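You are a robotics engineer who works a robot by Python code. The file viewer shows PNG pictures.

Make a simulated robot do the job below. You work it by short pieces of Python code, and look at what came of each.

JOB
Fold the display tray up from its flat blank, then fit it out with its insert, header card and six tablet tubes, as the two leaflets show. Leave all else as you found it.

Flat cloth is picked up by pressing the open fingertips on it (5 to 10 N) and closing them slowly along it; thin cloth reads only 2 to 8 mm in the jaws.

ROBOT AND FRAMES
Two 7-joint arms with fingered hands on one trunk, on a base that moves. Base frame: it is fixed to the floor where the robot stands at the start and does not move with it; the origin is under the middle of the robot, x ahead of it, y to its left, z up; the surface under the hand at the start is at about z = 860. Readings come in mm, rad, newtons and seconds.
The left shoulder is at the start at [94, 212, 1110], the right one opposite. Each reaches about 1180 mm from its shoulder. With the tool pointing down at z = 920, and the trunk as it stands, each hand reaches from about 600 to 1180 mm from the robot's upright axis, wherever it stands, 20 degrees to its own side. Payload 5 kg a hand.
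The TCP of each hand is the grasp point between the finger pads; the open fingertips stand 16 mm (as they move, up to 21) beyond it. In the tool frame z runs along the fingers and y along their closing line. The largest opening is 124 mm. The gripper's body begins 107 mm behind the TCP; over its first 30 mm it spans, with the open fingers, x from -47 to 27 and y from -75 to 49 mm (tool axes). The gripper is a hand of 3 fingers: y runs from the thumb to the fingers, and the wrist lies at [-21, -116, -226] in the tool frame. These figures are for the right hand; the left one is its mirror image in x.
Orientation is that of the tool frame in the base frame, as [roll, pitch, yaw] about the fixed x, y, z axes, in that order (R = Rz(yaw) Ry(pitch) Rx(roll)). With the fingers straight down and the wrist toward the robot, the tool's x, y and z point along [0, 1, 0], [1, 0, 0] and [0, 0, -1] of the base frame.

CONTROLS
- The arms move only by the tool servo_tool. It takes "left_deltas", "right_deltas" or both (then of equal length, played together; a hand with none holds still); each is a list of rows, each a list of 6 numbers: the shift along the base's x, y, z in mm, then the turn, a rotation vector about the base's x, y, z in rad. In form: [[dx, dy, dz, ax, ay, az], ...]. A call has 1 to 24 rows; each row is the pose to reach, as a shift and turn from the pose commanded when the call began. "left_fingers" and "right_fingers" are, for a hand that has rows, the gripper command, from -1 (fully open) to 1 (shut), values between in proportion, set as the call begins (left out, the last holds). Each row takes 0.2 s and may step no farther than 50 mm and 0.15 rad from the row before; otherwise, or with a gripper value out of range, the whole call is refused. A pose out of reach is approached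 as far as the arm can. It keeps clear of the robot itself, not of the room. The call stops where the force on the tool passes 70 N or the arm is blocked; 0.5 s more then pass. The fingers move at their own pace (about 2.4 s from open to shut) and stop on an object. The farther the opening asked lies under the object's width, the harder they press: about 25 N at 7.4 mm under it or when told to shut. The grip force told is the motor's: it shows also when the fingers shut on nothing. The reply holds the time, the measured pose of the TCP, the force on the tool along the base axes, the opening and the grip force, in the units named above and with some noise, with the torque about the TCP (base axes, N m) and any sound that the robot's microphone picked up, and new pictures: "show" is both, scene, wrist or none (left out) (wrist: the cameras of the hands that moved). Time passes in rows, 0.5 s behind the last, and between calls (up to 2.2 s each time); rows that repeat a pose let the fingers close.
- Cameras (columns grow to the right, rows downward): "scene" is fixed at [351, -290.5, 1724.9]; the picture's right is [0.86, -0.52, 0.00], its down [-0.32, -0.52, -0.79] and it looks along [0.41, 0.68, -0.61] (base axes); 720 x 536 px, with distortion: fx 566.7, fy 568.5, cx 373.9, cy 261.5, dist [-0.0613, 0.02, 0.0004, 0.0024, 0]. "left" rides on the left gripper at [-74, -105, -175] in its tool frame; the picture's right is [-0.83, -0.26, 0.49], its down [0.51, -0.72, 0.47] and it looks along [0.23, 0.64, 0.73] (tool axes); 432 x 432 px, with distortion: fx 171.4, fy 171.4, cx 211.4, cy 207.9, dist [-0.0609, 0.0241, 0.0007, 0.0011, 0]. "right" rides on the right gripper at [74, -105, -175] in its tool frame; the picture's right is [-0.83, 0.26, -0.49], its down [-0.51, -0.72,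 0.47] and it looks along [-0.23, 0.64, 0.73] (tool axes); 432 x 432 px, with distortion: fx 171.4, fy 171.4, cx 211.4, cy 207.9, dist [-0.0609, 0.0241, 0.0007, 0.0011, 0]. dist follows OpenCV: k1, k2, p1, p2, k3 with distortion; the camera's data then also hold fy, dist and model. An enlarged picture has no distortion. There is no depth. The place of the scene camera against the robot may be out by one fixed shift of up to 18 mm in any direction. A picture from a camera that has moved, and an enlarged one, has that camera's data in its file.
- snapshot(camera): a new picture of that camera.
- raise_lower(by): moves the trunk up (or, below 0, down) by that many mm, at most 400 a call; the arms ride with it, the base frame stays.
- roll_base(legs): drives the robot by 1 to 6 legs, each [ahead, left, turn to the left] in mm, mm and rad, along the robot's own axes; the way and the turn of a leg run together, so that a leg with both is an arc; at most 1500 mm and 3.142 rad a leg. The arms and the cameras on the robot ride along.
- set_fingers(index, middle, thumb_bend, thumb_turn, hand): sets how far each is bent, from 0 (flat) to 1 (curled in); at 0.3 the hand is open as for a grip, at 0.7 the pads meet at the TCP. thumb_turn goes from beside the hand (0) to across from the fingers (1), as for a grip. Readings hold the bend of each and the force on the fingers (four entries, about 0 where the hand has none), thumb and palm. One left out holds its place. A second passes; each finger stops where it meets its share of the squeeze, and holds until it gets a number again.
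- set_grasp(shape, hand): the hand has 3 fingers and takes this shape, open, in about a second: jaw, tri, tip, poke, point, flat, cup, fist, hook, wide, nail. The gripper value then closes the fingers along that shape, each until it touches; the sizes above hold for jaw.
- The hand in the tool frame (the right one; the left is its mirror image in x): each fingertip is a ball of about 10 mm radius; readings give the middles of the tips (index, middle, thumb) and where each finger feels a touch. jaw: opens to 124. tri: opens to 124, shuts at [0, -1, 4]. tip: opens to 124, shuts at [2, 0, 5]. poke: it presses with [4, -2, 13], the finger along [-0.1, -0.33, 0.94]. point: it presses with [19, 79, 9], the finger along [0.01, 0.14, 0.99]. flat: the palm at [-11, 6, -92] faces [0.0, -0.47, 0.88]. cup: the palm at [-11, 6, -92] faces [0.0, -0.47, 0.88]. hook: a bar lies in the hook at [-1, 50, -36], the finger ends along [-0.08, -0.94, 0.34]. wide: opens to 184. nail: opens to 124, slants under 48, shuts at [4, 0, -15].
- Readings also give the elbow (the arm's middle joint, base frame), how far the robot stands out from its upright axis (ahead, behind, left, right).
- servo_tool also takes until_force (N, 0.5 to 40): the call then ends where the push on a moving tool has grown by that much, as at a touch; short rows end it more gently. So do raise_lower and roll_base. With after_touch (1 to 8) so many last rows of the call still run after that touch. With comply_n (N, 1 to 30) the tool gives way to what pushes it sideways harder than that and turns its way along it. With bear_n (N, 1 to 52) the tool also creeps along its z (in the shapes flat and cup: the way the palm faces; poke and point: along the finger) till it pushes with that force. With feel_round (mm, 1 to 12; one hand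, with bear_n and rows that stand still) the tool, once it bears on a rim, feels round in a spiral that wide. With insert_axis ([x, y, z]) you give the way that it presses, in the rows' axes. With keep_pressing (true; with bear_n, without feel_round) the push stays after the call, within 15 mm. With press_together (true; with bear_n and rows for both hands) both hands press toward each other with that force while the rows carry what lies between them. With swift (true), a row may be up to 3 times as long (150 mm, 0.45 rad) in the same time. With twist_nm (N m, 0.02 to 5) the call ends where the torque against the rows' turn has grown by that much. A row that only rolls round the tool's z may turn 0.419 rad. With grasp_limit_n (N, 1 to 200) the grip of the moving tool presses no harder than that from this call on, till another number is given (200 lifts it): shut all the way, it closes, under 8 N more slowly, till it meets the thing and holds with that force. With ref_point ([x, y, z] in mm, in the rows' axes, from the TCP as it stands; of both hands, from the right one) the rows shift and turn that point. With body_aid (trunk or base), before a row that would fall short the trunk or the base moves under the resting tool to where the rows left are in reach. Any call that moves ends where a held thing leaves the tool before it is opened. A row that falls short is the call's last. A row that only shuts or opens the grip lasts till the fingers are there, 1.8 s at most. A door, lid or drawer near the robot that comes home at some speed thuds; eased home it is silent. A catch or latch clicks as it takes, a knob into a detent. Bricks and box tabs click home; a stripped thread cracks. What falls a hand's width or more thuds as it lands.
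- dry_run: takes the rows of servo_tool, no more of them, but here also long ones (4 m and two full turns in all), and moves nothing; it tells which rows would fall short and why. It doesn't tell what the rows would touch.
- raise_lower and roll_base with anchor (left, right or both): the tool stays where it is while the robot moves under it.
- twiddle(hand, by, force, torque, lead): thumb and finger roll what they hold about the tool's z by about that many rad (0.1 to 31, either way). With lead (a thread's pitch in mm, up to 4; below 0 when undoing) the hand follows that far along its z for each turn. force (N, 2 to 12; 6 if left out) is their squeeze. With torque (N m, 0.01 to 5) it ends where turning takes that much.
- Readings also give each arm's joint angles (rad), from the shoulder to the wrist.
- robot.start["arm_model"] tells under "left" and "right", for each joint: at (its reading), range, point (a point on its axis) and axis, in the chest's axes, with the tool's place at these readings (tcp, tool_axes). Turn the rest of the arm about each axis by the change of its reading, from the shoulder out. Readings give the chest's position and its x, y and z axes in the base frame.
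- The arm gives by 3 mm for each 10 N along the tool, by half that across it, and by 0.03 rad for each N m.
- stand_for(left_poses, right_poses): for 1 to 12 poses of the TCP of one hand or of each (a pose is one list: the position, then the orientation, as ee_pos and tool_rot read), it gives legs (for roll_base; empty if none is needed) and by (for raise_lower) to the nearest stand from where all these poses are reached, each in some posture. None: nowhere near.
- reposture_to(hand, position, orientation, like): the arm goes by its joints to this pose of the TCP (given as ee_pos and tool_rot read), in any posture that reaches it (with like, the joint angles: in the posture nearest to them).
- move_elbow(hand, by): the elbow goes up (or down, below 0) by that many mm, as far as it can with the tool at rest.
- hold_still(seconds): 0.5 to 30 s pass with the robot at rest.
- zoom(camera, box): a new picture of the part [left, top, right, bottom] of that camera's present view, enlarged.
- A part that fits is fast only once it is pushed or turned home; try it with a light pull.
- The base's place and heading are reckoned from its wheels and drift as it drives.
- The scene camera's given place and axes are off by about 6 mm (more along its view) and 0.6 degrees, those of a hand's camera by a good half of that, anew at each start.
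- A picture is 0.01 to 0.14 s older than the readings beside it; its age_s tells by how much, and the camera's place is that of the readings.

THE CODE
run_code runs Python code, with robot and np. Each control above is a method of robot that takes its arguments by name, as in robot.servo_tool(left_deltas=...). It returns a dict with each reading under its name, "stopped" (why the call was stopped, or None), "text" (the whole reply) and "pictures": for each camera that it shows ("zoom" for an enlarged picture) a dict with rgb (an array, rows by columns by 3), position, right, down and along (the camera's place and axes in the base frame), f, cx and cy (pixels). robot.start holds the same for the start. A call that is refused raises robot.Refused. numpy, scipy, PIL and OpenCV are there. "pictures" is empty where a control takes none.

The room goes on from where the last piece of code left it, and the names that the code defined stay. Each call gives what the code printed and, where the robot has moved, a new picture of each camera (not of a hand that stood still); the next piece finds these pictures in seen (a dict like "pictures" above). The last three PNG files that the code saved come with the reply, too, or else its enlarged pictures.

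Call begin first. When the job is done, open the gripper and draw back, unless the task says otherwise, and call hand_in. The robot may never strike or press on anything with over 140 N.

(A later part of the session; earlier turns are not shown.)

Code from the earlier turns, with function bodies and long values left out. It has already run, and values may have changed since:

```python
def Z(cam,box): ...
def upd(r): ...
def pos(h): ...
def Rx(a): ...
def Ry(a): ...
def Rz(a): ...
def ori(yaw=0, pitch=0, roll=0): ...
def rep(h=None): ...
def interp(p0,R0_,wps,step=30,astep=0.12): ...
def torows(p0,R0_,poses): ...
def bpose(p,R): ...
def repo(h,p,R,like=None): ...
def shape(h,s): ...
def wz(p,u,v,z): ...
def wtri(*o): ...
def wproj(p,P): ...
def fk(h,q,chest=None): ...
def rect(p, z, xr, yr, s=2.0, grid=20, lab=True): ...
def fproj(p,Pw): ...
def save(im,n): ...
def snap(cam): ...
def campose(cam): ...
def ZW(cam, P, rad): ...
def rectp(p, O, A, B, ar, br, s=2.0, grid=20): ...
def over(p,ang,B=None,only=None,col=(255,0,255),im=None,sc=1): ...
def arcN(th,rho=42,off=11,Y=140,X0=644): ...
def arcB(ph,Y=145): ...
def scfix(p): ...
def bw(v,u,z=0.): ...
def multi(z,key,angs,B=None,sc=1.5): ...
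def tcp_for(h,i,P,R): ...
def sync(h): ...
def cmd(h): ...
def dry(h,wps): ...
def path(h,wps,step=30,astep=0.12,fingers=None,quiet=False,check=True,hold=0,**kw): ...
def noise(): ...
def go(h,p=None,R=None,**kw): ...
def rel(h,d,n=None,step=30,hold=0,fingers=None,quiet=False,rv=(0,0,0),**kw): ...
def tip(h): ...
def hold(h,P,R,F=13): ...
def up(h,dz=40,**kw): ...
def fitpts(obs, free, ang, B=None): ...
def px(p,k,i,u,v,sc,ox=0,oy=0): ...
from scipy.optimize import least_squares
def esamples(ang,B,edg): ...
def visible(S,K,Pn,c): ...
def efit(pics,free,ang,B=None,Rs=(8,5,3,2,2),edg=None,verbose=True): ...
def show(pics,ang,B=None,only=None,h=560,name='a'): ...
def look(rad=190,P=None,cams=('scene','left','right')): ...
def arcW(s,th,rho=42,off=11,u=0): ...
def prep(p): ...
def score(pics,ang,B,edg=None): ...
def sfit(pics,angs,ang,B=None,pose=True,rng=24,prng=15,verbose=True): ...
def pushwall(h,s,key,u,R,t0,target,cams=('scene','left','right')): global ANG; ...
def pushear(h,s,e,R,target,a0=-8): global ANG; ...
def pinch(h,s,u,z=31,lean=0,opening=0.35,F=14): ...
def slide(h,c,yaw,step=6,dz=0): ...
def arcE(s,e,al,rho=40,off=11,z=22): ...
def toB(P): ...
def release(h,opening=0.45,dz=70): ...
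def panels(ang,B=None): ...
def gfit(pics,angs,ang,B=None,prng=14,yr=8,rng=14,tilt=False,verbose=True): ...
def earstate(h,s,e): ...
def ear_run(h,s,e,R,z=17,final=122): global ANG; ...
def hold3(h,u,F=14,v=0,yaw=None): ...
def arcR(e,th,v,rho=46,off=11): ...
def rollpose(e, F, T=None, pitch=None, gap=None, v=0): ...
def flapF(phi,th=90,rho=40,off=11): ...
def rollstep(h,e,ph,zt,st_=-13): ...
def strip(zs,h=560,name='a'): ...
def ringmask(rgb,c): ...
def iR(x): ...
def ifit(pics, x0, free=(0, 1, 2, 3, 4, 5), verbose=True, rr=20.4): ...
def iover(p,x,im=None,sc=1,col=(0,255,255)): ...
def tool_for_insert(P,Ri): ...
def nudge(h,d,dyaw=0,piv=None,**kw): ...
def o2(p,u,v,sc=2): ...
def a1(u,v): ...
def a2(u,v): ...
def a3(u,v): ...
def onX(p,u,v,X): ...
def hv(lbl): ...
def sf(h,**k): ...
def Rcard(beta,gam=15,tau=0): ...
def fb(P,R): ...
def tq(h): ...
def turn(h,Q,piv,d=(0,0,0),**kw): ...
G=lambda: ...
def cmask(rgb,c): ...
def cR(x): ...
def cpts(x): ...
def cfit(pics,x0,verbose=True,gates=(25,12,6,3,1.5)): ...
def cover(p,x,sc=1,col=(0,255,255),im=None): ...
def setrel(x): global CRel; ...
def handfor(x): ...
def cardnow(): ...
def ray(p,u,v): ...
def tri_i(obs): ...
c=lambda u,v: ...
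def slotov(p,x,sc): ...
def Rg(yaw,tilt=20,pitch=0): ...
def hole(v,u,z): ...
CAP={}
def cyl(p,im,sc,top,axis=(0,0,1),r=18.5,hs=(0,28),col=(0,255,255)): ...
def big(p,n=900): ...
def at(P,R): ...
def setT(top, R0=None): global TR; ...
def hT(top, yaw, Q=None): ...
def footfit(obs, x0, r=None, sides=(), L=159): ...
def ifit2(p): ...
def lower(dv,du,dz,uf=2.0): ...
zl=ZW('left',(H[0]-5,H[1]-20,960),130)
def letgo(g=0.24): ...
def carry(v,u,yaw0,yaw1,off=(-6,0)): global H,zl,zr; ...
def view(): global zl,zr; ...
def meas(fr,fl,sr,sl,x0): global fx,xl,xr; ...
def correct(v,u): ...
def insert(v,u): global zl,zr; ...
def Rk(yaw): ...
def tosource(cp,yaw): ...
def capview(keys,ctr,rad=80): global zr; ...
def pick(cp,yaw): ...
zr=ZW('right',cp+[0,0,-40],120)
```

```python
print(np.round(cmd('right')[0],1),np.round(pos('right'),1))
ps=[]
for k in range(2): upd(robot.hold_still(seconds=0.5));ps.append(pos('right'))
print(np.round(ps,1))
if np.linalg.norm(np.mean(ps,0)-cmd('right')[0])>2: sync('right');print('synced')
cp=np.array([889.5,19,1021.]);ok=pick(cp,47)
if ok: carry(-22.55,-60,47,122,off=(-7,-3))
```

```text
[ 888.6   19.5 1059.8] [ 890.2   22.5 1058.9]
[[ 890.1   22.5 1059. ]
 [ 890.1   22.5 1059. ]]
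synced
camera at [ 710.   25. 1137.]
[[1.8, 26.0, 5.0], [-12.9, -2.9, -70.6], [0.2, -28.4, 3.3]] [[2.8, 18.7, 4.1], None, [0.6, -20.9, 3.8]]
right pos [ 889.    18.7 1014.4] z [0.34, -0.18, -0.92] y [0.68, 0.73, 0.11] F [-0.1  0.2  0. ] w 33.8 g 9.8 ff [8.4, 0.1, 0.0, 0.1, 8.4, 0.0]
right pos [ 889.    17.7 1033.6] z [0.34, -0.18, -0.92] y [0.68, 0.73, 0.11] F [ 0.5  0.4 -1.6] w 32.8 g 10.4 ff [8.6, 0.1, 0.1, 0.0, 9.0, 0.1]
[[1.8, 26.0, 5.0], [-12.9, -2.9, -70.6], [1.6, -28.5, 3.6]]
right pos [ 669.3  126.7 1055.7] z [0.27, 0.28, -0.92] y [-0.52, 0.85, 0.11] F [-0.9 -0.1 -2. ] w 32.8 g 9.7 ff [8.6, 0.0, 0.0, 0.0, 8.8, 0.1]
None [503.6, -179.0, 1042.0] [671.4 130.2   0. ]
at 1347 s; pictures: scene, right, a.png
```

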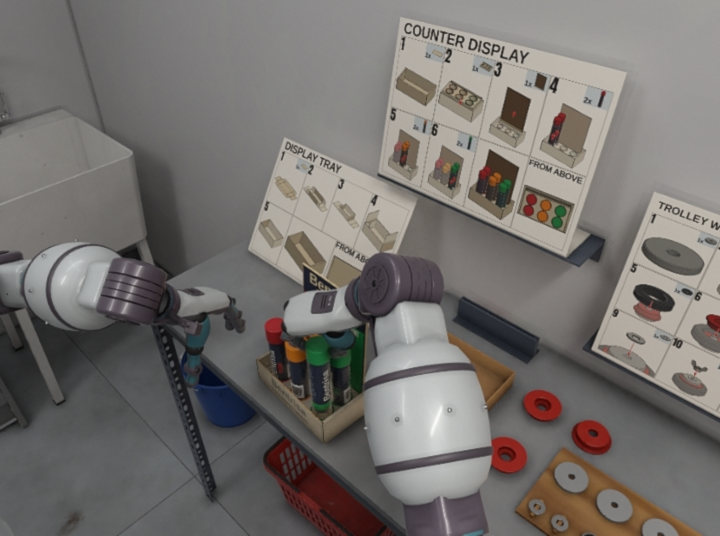

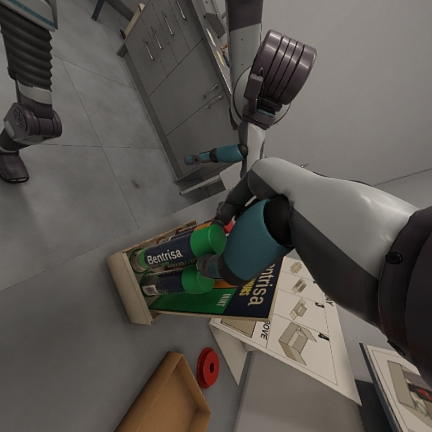

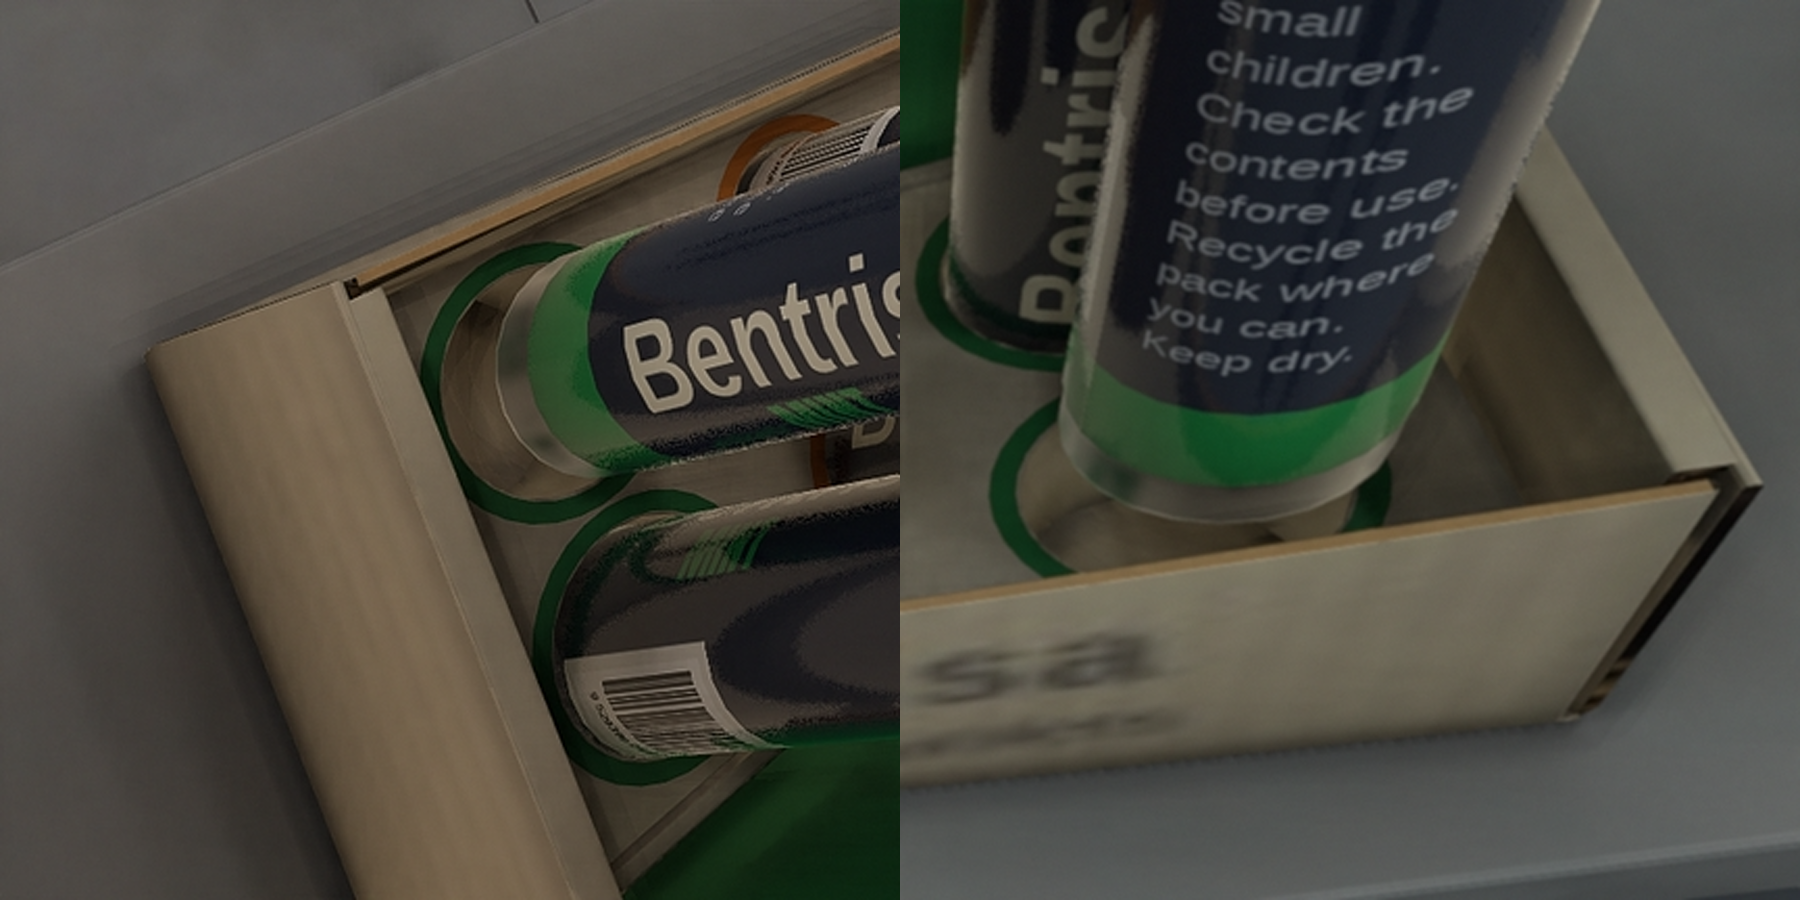

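```python
meas([(535,274),(508,310),(496,355),(501,403),(520,442),(553,469),(600,478)],[(163,445),(195,485),(255,515),(330,522),(405,510),(465,480)],
     [(630,232),(760,192),(890,147),(690,461),(790,440),(890,420)],[(166,370),(197,180),(230,10),(545,340),(620,170),(695,10)],[-22,-60,17])
```

```text
insert [695.5 188.9 891.5  -2.6   0.    0. ] n 364 rms 1.12
insert [692.  191.1 891.5  -2.6   0.    0. ] n 643 rms 1.49
foot v,u,z [-24.2 -62.7  23.6] lean deg (v,u) [-0.8  2. ] r 17.5 rms 1.22
at 1347 s; pictures: a.png
```

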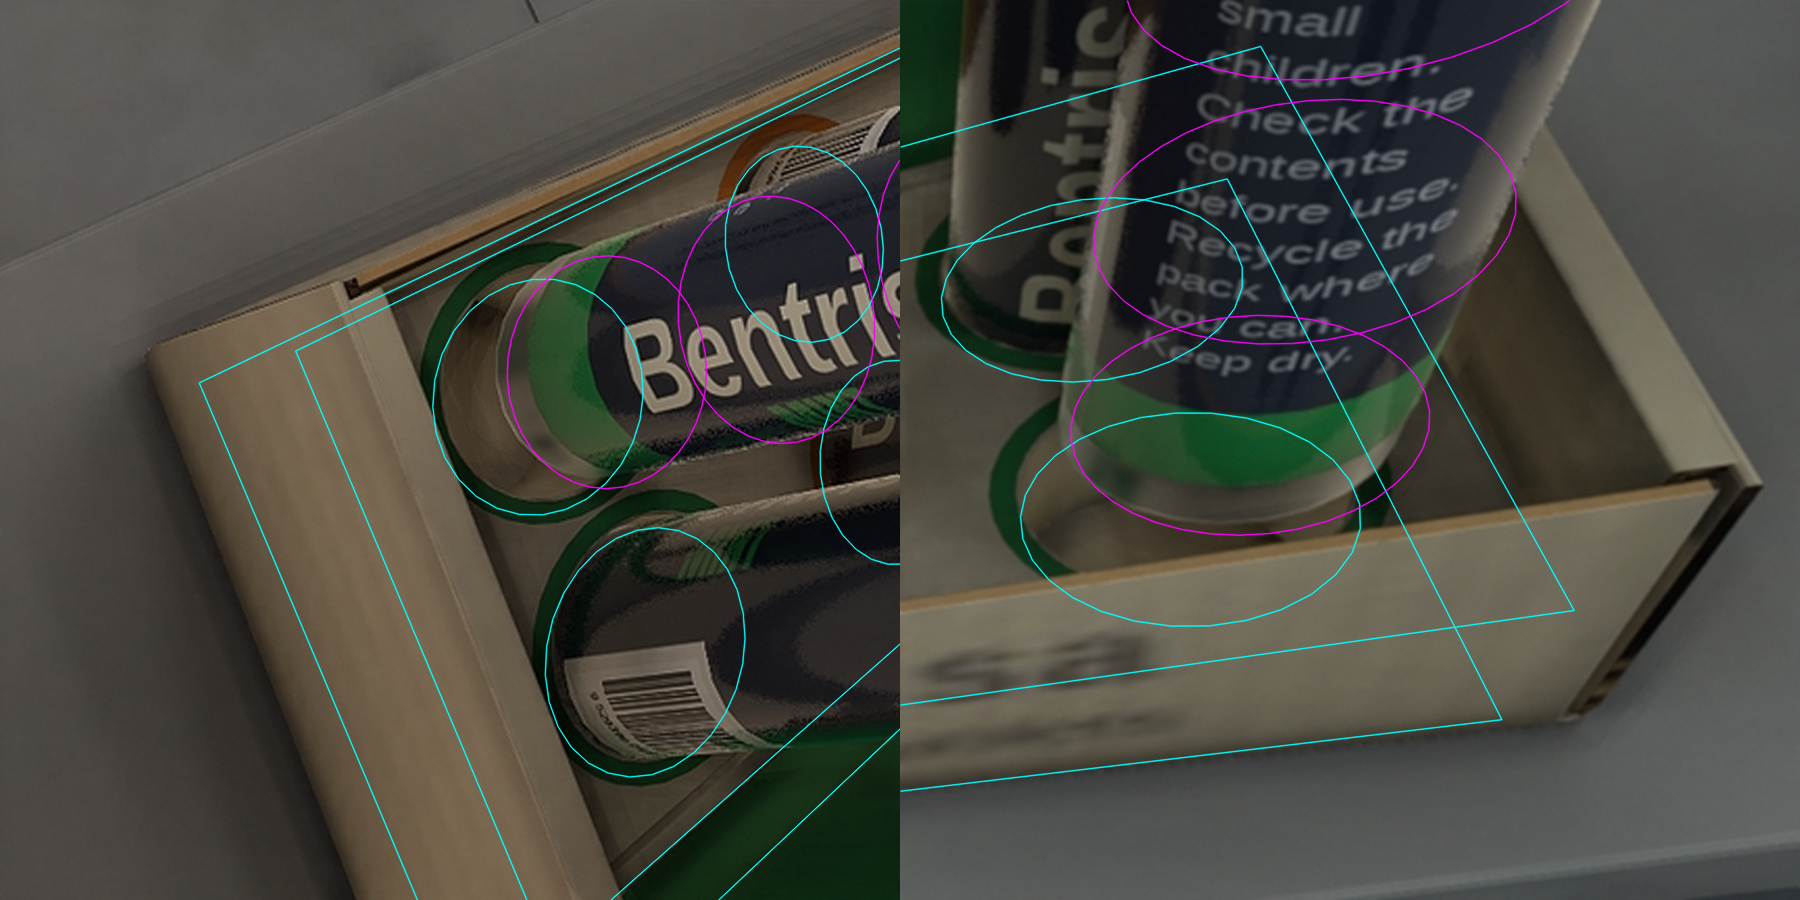

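```python
xr=np.array([693.7,192.4,891.5,-2.6,0,0]);xl=np.array([697.3,189.7,891.5,-2.6,0,0])
fr,fl,sr,sl=[(535,274),(508,310),(496,355),(501,403),(520,442),(553,469),(600,478)],[(163,445),(195,485),(255,515),(330,522),(405,510),(465,480)],[(630,232),(760,192),(890,147),(690,461),(790,440),(890,420)],[(166,370),(197,180),(230,10),(545,340),(620,170),(695,10)]
fx=footfit([(zr,xr,fr),(zl,xl,fl)],[-22,-60,17],sides=[(zr,xr,sr),(zl,xl,sl)],r=17.5)
out=[]
for p,x in ((zr,xr),(zl,xl)):
    im=iover(p,x,sc=900/432);ax=iR(x)@np.array([fx[3],fx[4],1]);cyl(p,im,900/432,x[:3]+iR(x)@fx[:3],axis=ax,r=17.5,hs=(0,-40,-80),col=(255,0,255));out.append({'rgb':im})
strip(out,h=900)
```

```text
foot v,u,z [-23.  -62.4  16.1] lean deg (v,u) [ 0.2 -0.4] r 17.5 rms 0.24
at 1347 s; pictures: a.png
```

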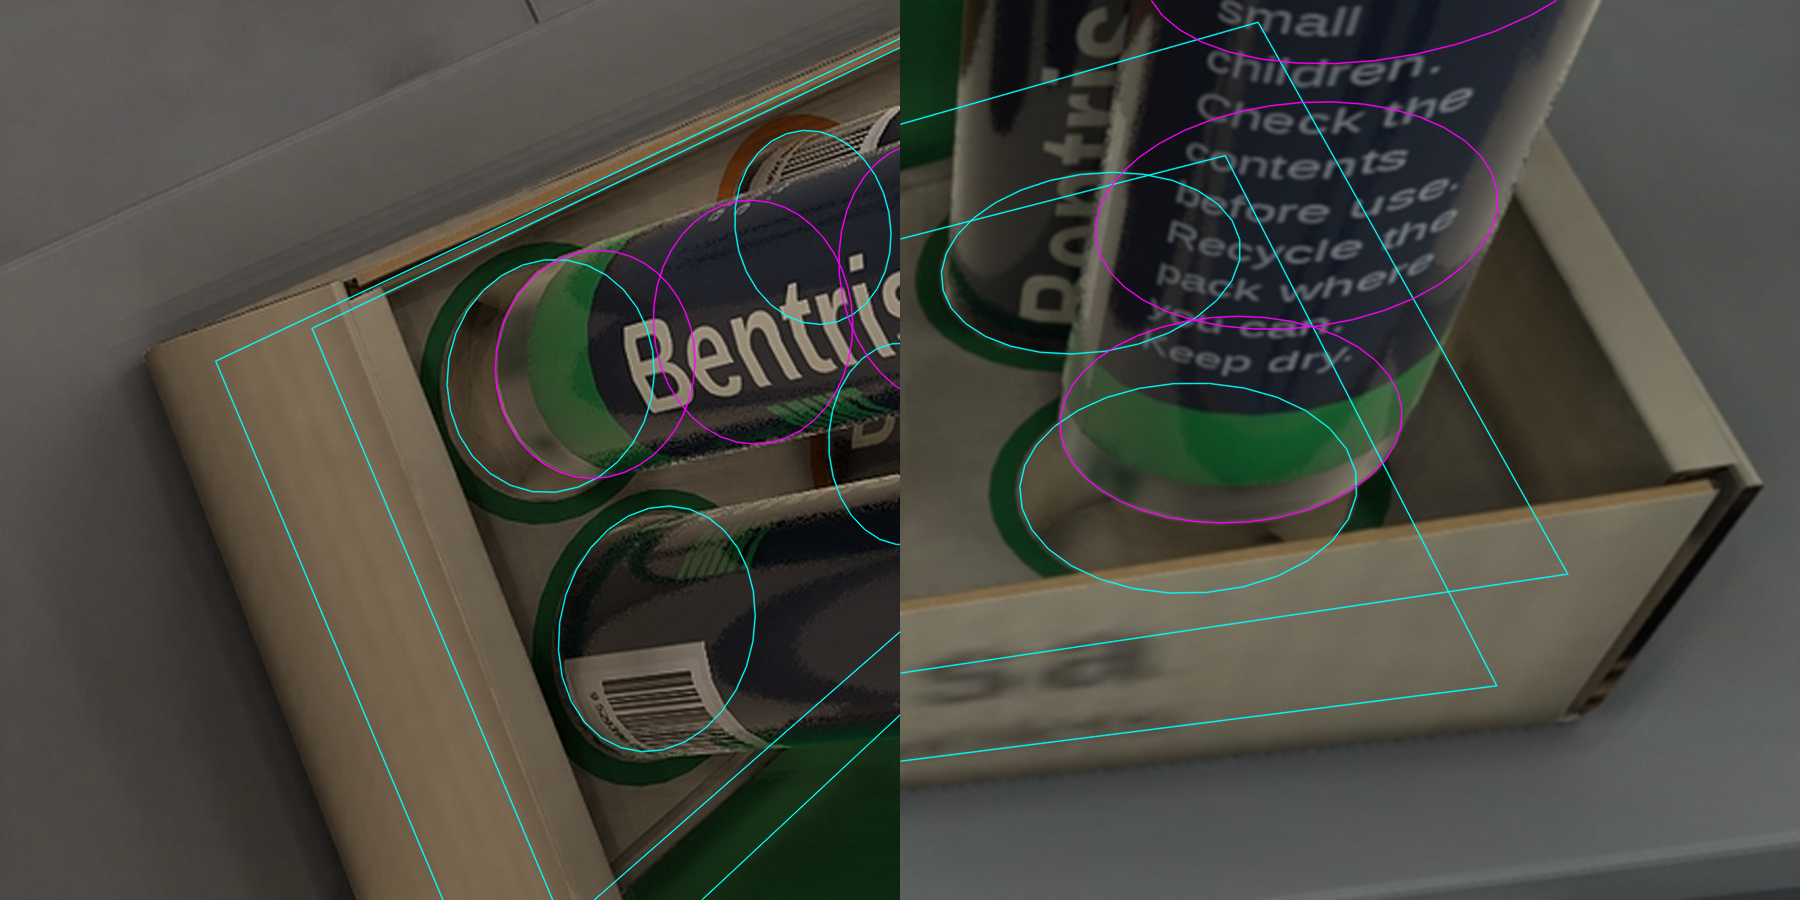

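```python
fx[:3]=[-23.3,-62.1,16.8]
insert(-22.55,-60)
```

```text
went down 44.7 stopped
right pos [ 669.7  128.7 1012.2] z [0.27, 0.27, -0.92] y [-0.52, 0.85, 0.1] F [ 0.1  0.9 -0.4] w 32.8 g 10.1 ff [8.8, 0.0, 0.0, 0.1, 8.9, 0.0]
at 1353 s; pictures: scene, right, a.png
```

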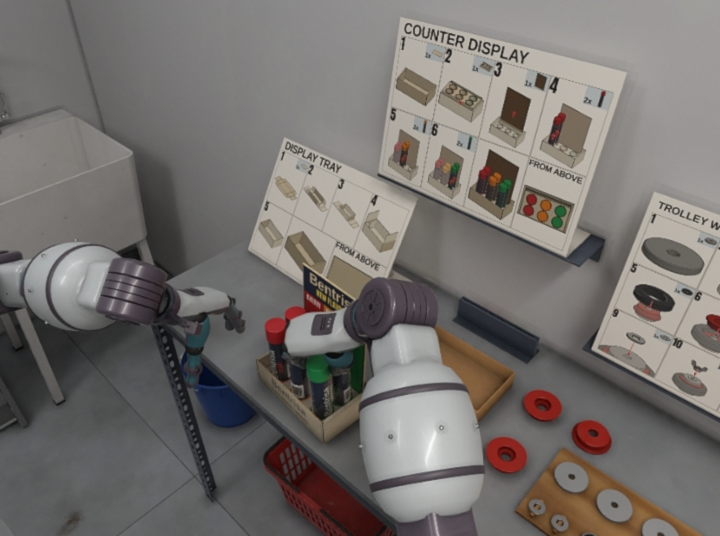

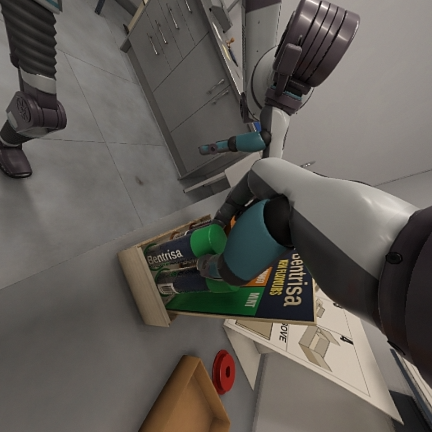

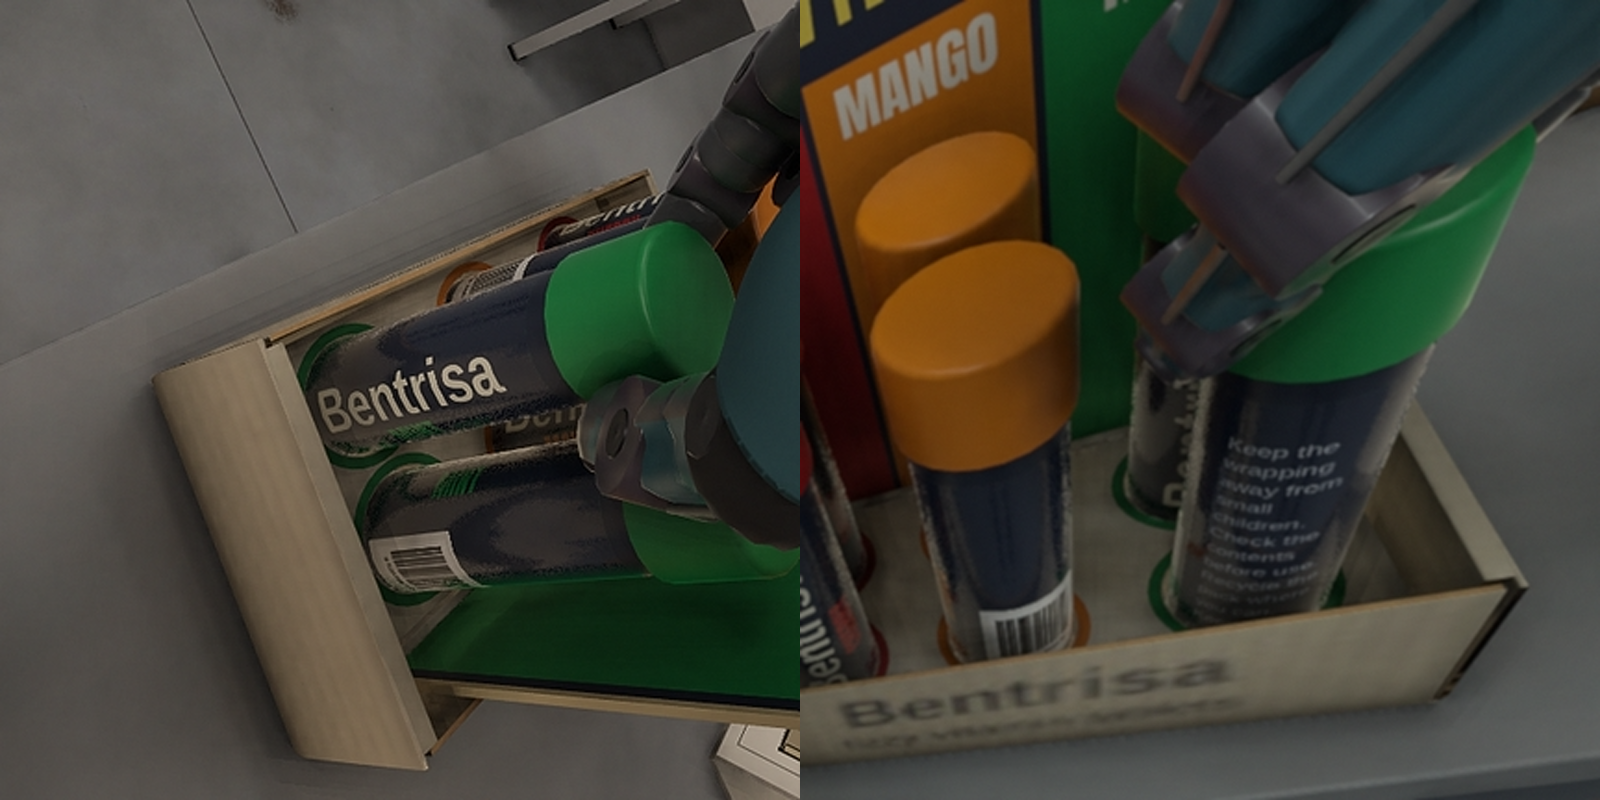

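```python
letgo(0.27)
p,R=cmd('right')
path('right',[(np.r_[p[0]-10,p[1],1150],R),at((680,-20,1170),Rk(80)),((760,-150,1130),Rg(50,10))],step=25,astep=0.09)
path('left',[((620,370,1000),ori(10)),((640,400,1060),ori(-5))],step=20)
upd(robot.hold_still(seconds=1))
zs=ZW('scene',(705,189,970),170);zr=ZW('right',(705,189,970),170);zl=ZW('left',(705,189,970),170)
strip([zs,zl],h=800,name='a');save(big(zr,900),'b')
zz=Z('scene',[375,15,635,265]);save(big(zz,1300),'c')
```

```text
[[1.0, 32.8, 4.5], [-12.7, -4.6, -56.9], [0.7, -34.4, 3.8]] [0.1, 0.0, 0.0, 0.0, 0.0, 0.0]
right pos [ 761.9 -150.2 1129.3] z [0.13, -0.1, -0.99] y [0.64, 0.77, 0.0] F [-0.1  0.  -0.7] w 44.2 g 0.0 ff [0.0, 0.0, 0.0, 0.1, 0.1, 0.0]
left pos [ 640.7  400.1 1061.2] z [0.0, -0.0, -1.0] y [1.0, -0.1, 0.0] F [ 0.4  1.  -0.2] w 121.4 g 0.0 ff [0.0, 0.1, 0.1, 0.1, 0.0, 0.0]
at 1365 s; pictures: scene, right, left, a.png, b.png, c.png
```

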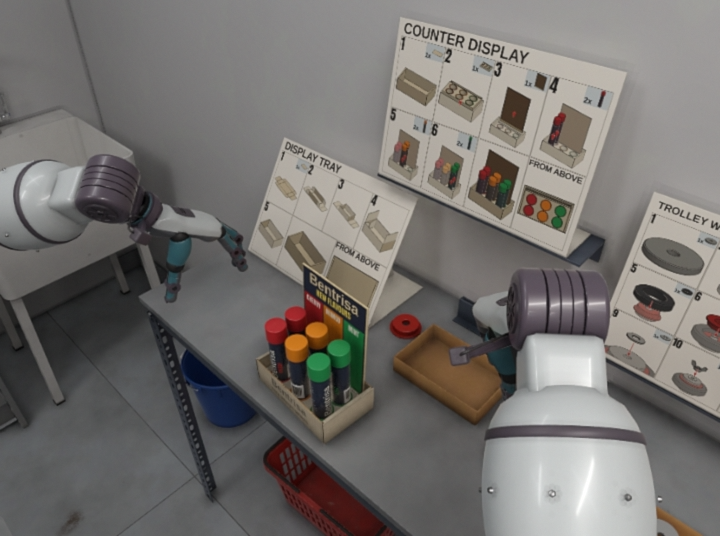

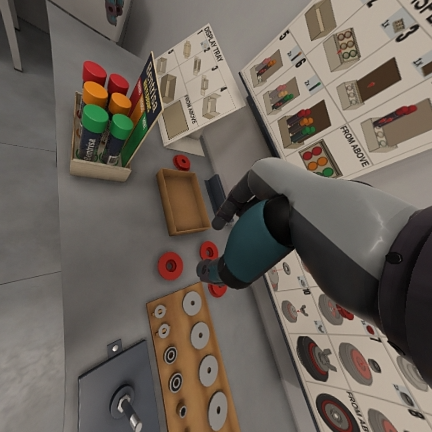

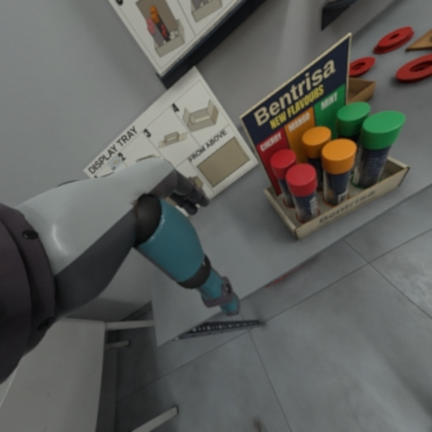

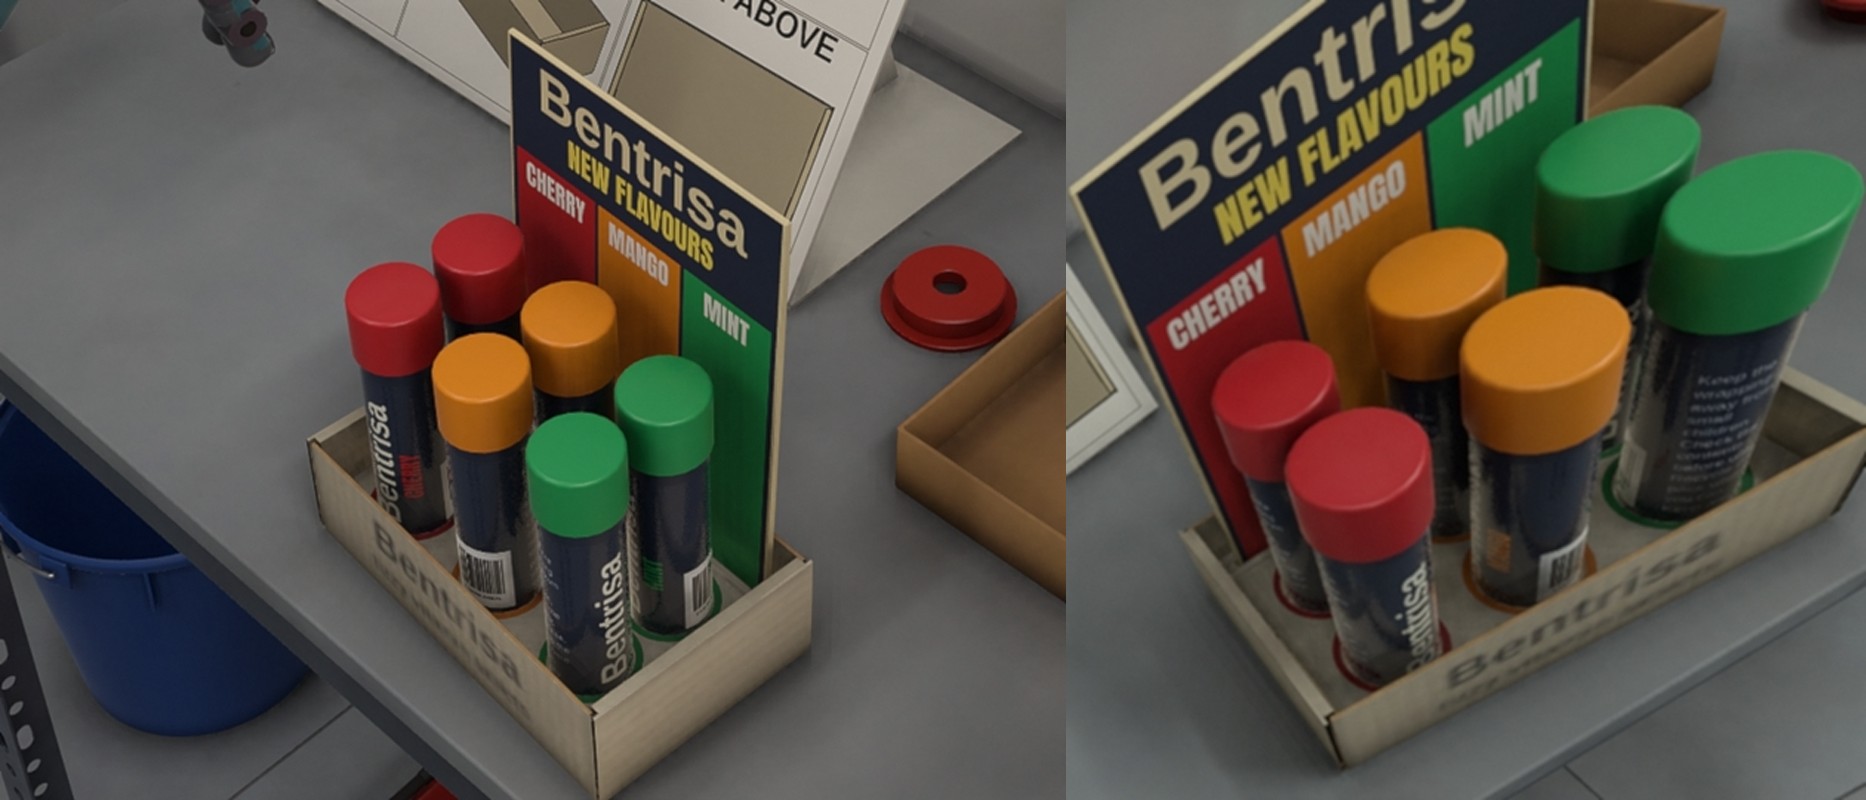

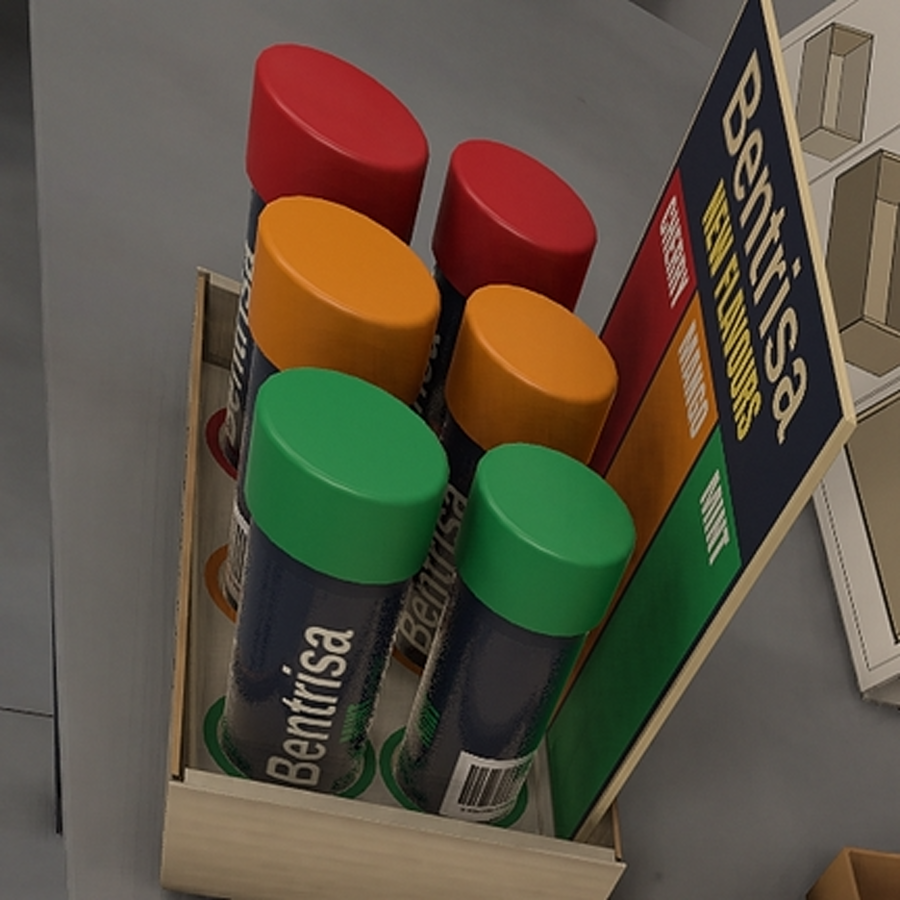

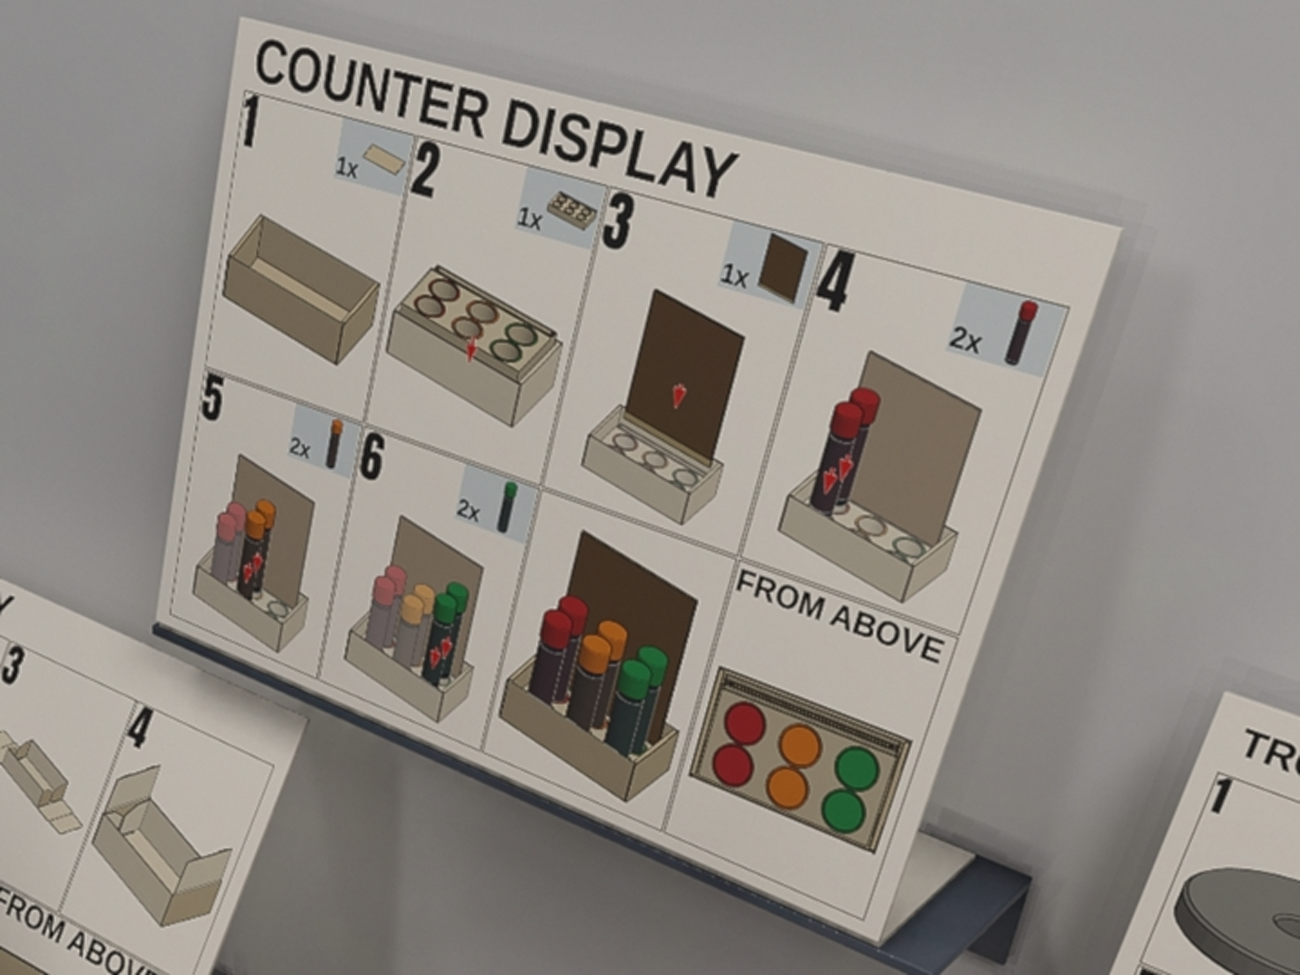

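```python
zs0,zr0,zl0=zs,zr,zl
path('right',[((850,-110,1215),Rg(40,10))],step=25)
pr=snap('right');save(big(pr,864),'a')
zq=ZW('right',(1040,45,1215),75);save(big(zq,1100),'b')
```

```text
right pos [ 850.2 -109.6 1216.5] z [0.11, -0.12, -0.99] y [0.76, 0.65, 0.0] F [-0.9  0.2  1. ] w 44.2 g 0.0 ff [0.0, 0.1, 0.0, 0.0, 0.0, 0.0]
at 1367 s; pictures: scene, right, a.png, b.png
```

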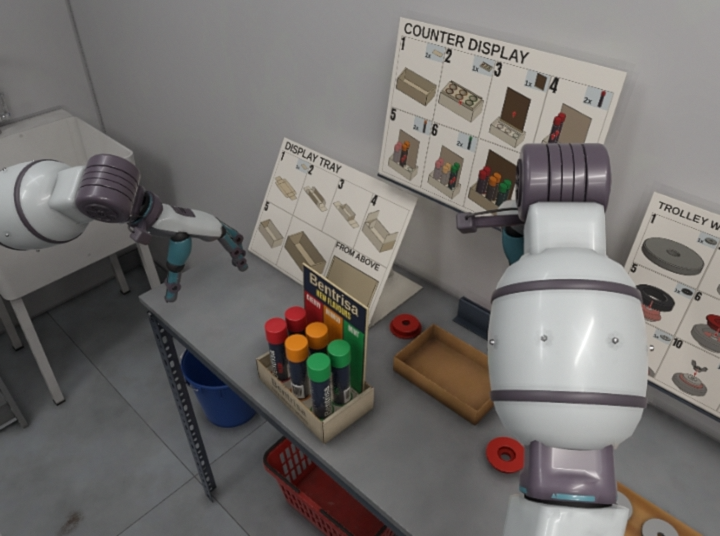

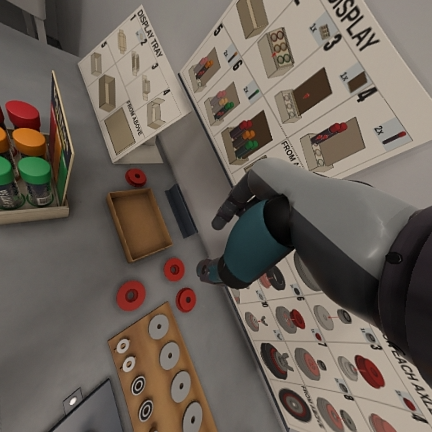

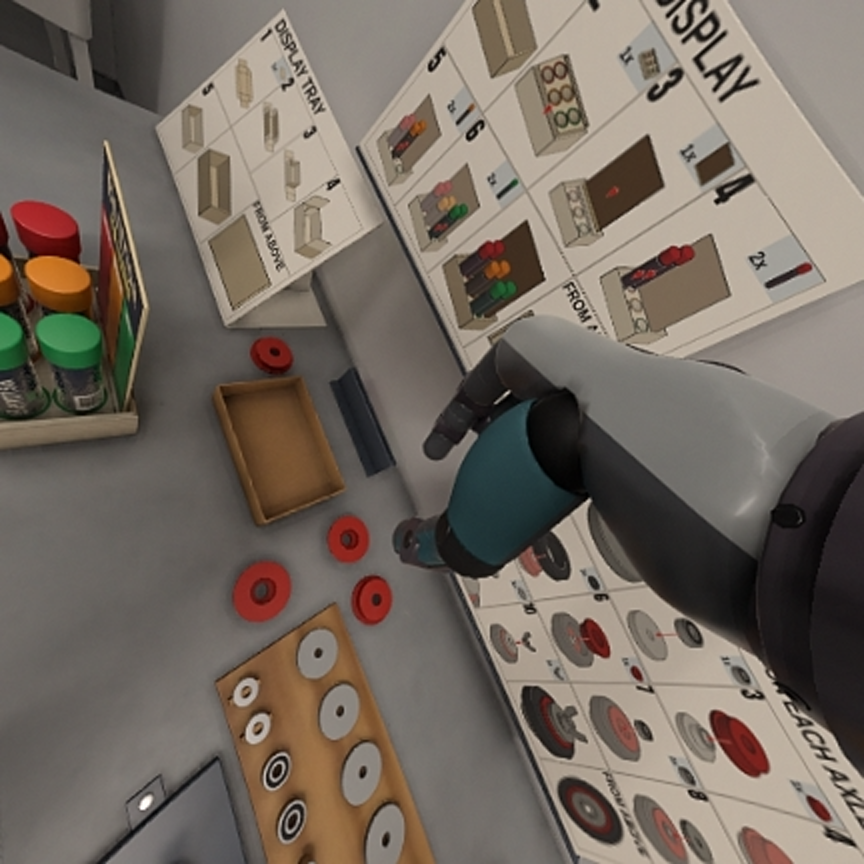

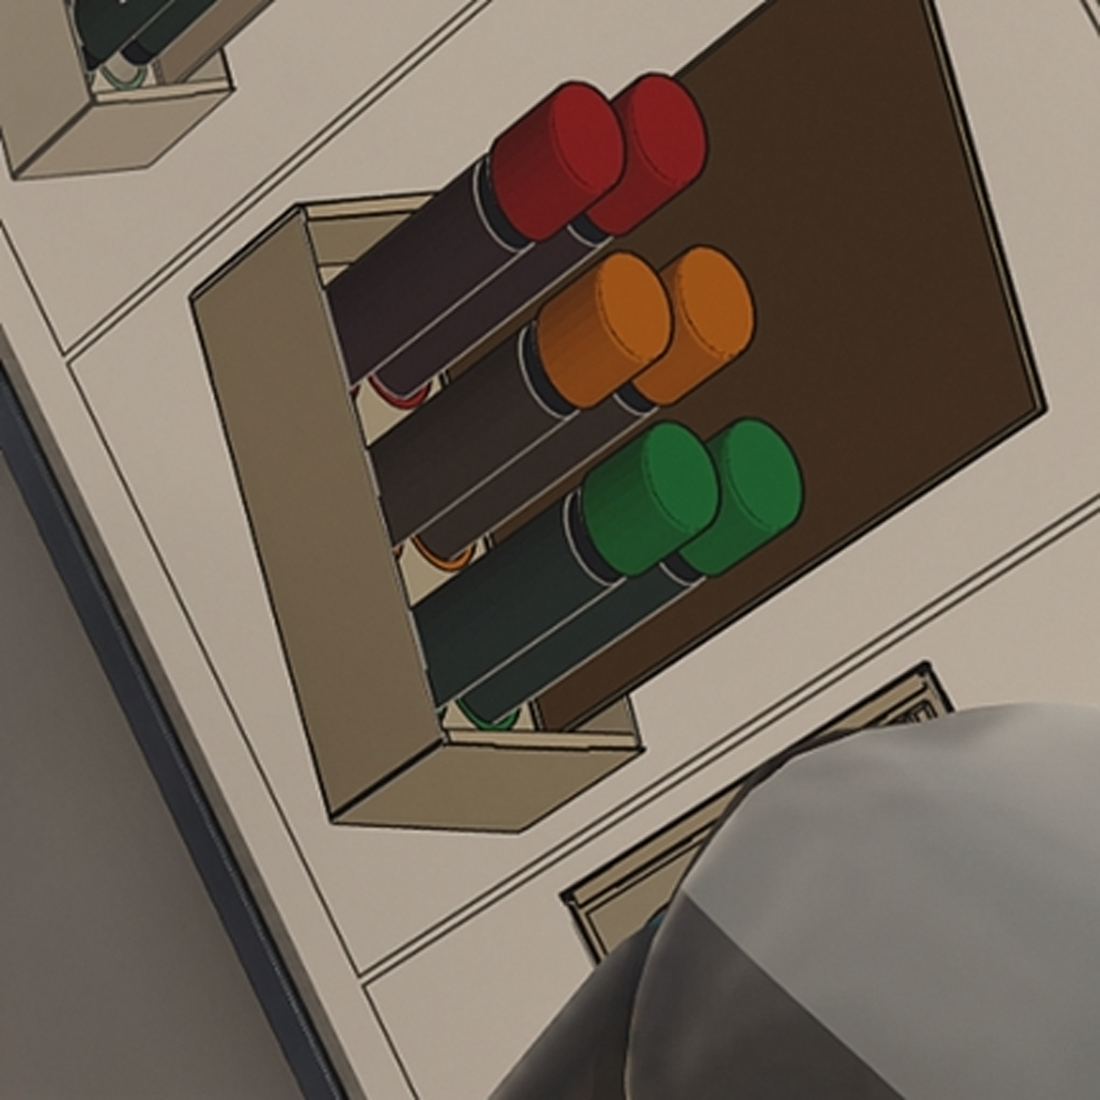

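```python
c8=lambda u,v:((u-1066+.5)*432/800-.5,(v+.5)*432/800-.5)
xi0=np.array([696.8,189.1,860,-2.7,0,0])
real={'Rfront':((346,106),(1363,452)),'Rback':((528,190),(1275,374)),'Ofront':((349,252),(1546,337)),'Oback':((541,340),(1437,272)),'Gfront':((356,436),(1763,205)),'Gback':((555,500),(1619,154)),
      'tray FL top':((198,269),(1327,714)),'card TL':((757,-8),(1069,189))}
for k,(a,b) in real.items(): print(k,tri_i([(zr0,xi0,*c(*a)),(zl0,xi0,*c8(*b))]))
pl=snap('left');zl1=ZW('left',(752,102,1095),40)
def dlt(X,x):
    A=[]
    for P,(u,v) in zip(X,x):
        P=np.r_[np.array(P)/100,1];u/=500;v/=500;A+=[np.r_[P,0,0,0,0,-u*P],np.r_[0,0,0,0,P,-v*P]]
    return np.linalg.svd(np.array(A))[2][-1].reshape(3,4)
def pj(M,P): q=M@np.r_[np.array(P)/100,1];return q[:2]/q[2]*500
for hl,hz,cz in((100,60,161),(98,60,161),(100,58,161),(100,62,161),(100,60,158)):
    X=[(-22.55,60,cz),(22.55,60,cz),(-22.55,0,cz),(22.55,0,cz),(-22.55,-60,cz),(22.55,-60,cz),(-50,hl,hz),(-50,hl,0),(-50,-hl,hz),(-50,-hl,0),(66,-hl,hz),(66,-hl,0)]
    x=[(588,138),(671,127),(635,309),(717,302),(682,478),(767,474),(301,205),(191,298),(444,743),(333,822),(645,750),(521,832)]
    M=dlt(X,[tuple(map(float,q)) for q in x]);e=np.sqrt(np.mean([np.sum((pj(M,P)-q)**2) for P,q in zip(X,x)]))
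    s=least_squares(lambda z:pj(M,(57,-84.5,z[0]))-[1046,409],[235.]);print(hl,hz,cz,'rms %.1f'%e,'card top',np.round(s.x,1),np.round(s.fun,1))
save(big(zl1,600),'a')
```

```text
Rfront (array([-24.6,  58.3, 164. ]), array([0., 0.]))
Rback (array([ 20. ,  58.4, 165.6]), array([0.2, 0.2]))
Ofront (array([-24.8,   1.7, 163.7]), array([0.2, 0.2]))
Oback (array([ 20.5,   0.6, 162.7]), array([0.3, 0.3]))
Gfront (array([-24.4, -59.6, 161.4]), array([0.2, 0.2]))
Gback (array([ 20.1, -58.6, 162. ]), array([0.2, 0.2]))
tray FL top (array([-49.5, 100.2,  63.4]), array([1.7, 1.7]))
card TL (array([ 66. ,  84.9, 237.5]), array([1.6, 1.6]))
100 60 161 rms 2.3 card top [238.2] [4.9 7.4]
98 60 161 rms 3.1 card top [240.3] [4.7 7. ]
100 58 161 rms 1.1 card top [239.5] [2.7 4. ]
100 62 161 rms 4.0 card top [236.9] [ 7.1 10.9]
100 60 158 rms 3.3 card top [233.] [6.2 9.3]
at 1367 s; pictures: a.png
```

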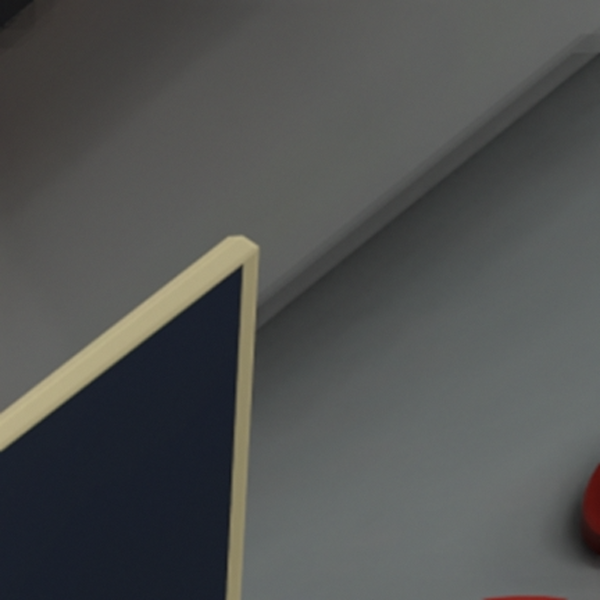

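```python
wp=[((740,-200,1180),Rg(25,5)),((650,-330,1120),ori(0))]
print(dry('right',wp))
path('right',wp,step=25)
shape('right','jaw');rel('right',(0,0,0),n=8,fingers=-1)
path('left',[((630,470,1090),ori(0))],step=25,fingers=-1)
upd(robot.hold_still(seconds=3))
ps=snap('scene');p0=robot.start['pictures']['scene']
save(np.hstack([big(p0,1000),big(ps,1000)]),'a')
save(big(ZW('scene',(705,189,970),170),1100),'b')
rep('right');rep('left')
```

```text
every row is in reach
right fingertips at the last pose, as now bent (base frame): [[749.0, -122.0, 1116.0], [717.0, -146.0, 1178.0], [685.0, -142.0, 1117.0]]
right pos [ 650.5 -329.5 1120.3] z [0.0, 0.0, -1.0] y [1.0, 0.0, 0.0] F [-0.4  0.  -0.6] w 44.2 g 0.2 ff [0.1, 0.0, 0.1, 0.0, 0.0, 0.0]
right pos [ 650.4 -329.6 1120.3] z [0.0, 0.0, -1.0] y [1.0, 0.0, 0.0] F [-0.4 -0.1 -0.1] w 117.6 g 0.0 ff [0.0, 0.0, 0.1, 0.1, 0.0, 0.0]
left pos [ 630.8  470.1 1092.2] z [0.0, -0.0, -1.0] y [1.0, -0.01, 0.0] F [ 0.1 -0.3  1. ] w 121.4 g 0.0 ff [0.0, 0.0, 0.1, 0.0, 0.1, 0.0]
right pos [ 650.4 -329.6 1120.3] z [0.0, 0.0, -1.0] y [1.0, 0.0, 0.0] F [ 0.3 -0.6 -0.1] w 117.6 g 0.0 ff [0.0, 0.0, 0.0, 0.1, 0.0, 0.1]
left pos [ 630.7  469.9 1092.2] z [0.0, 0.0, -1.0] y [1.0, -0.01, 0.0] F [ 0.1 -0.8  0.2] w 121.4 g 0.0 ff [0.0, 0.1, 0.0, 0.0, 0.1, 0.0]
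at 1380 s; pictures: scene, right, left, a.png, b.png
```

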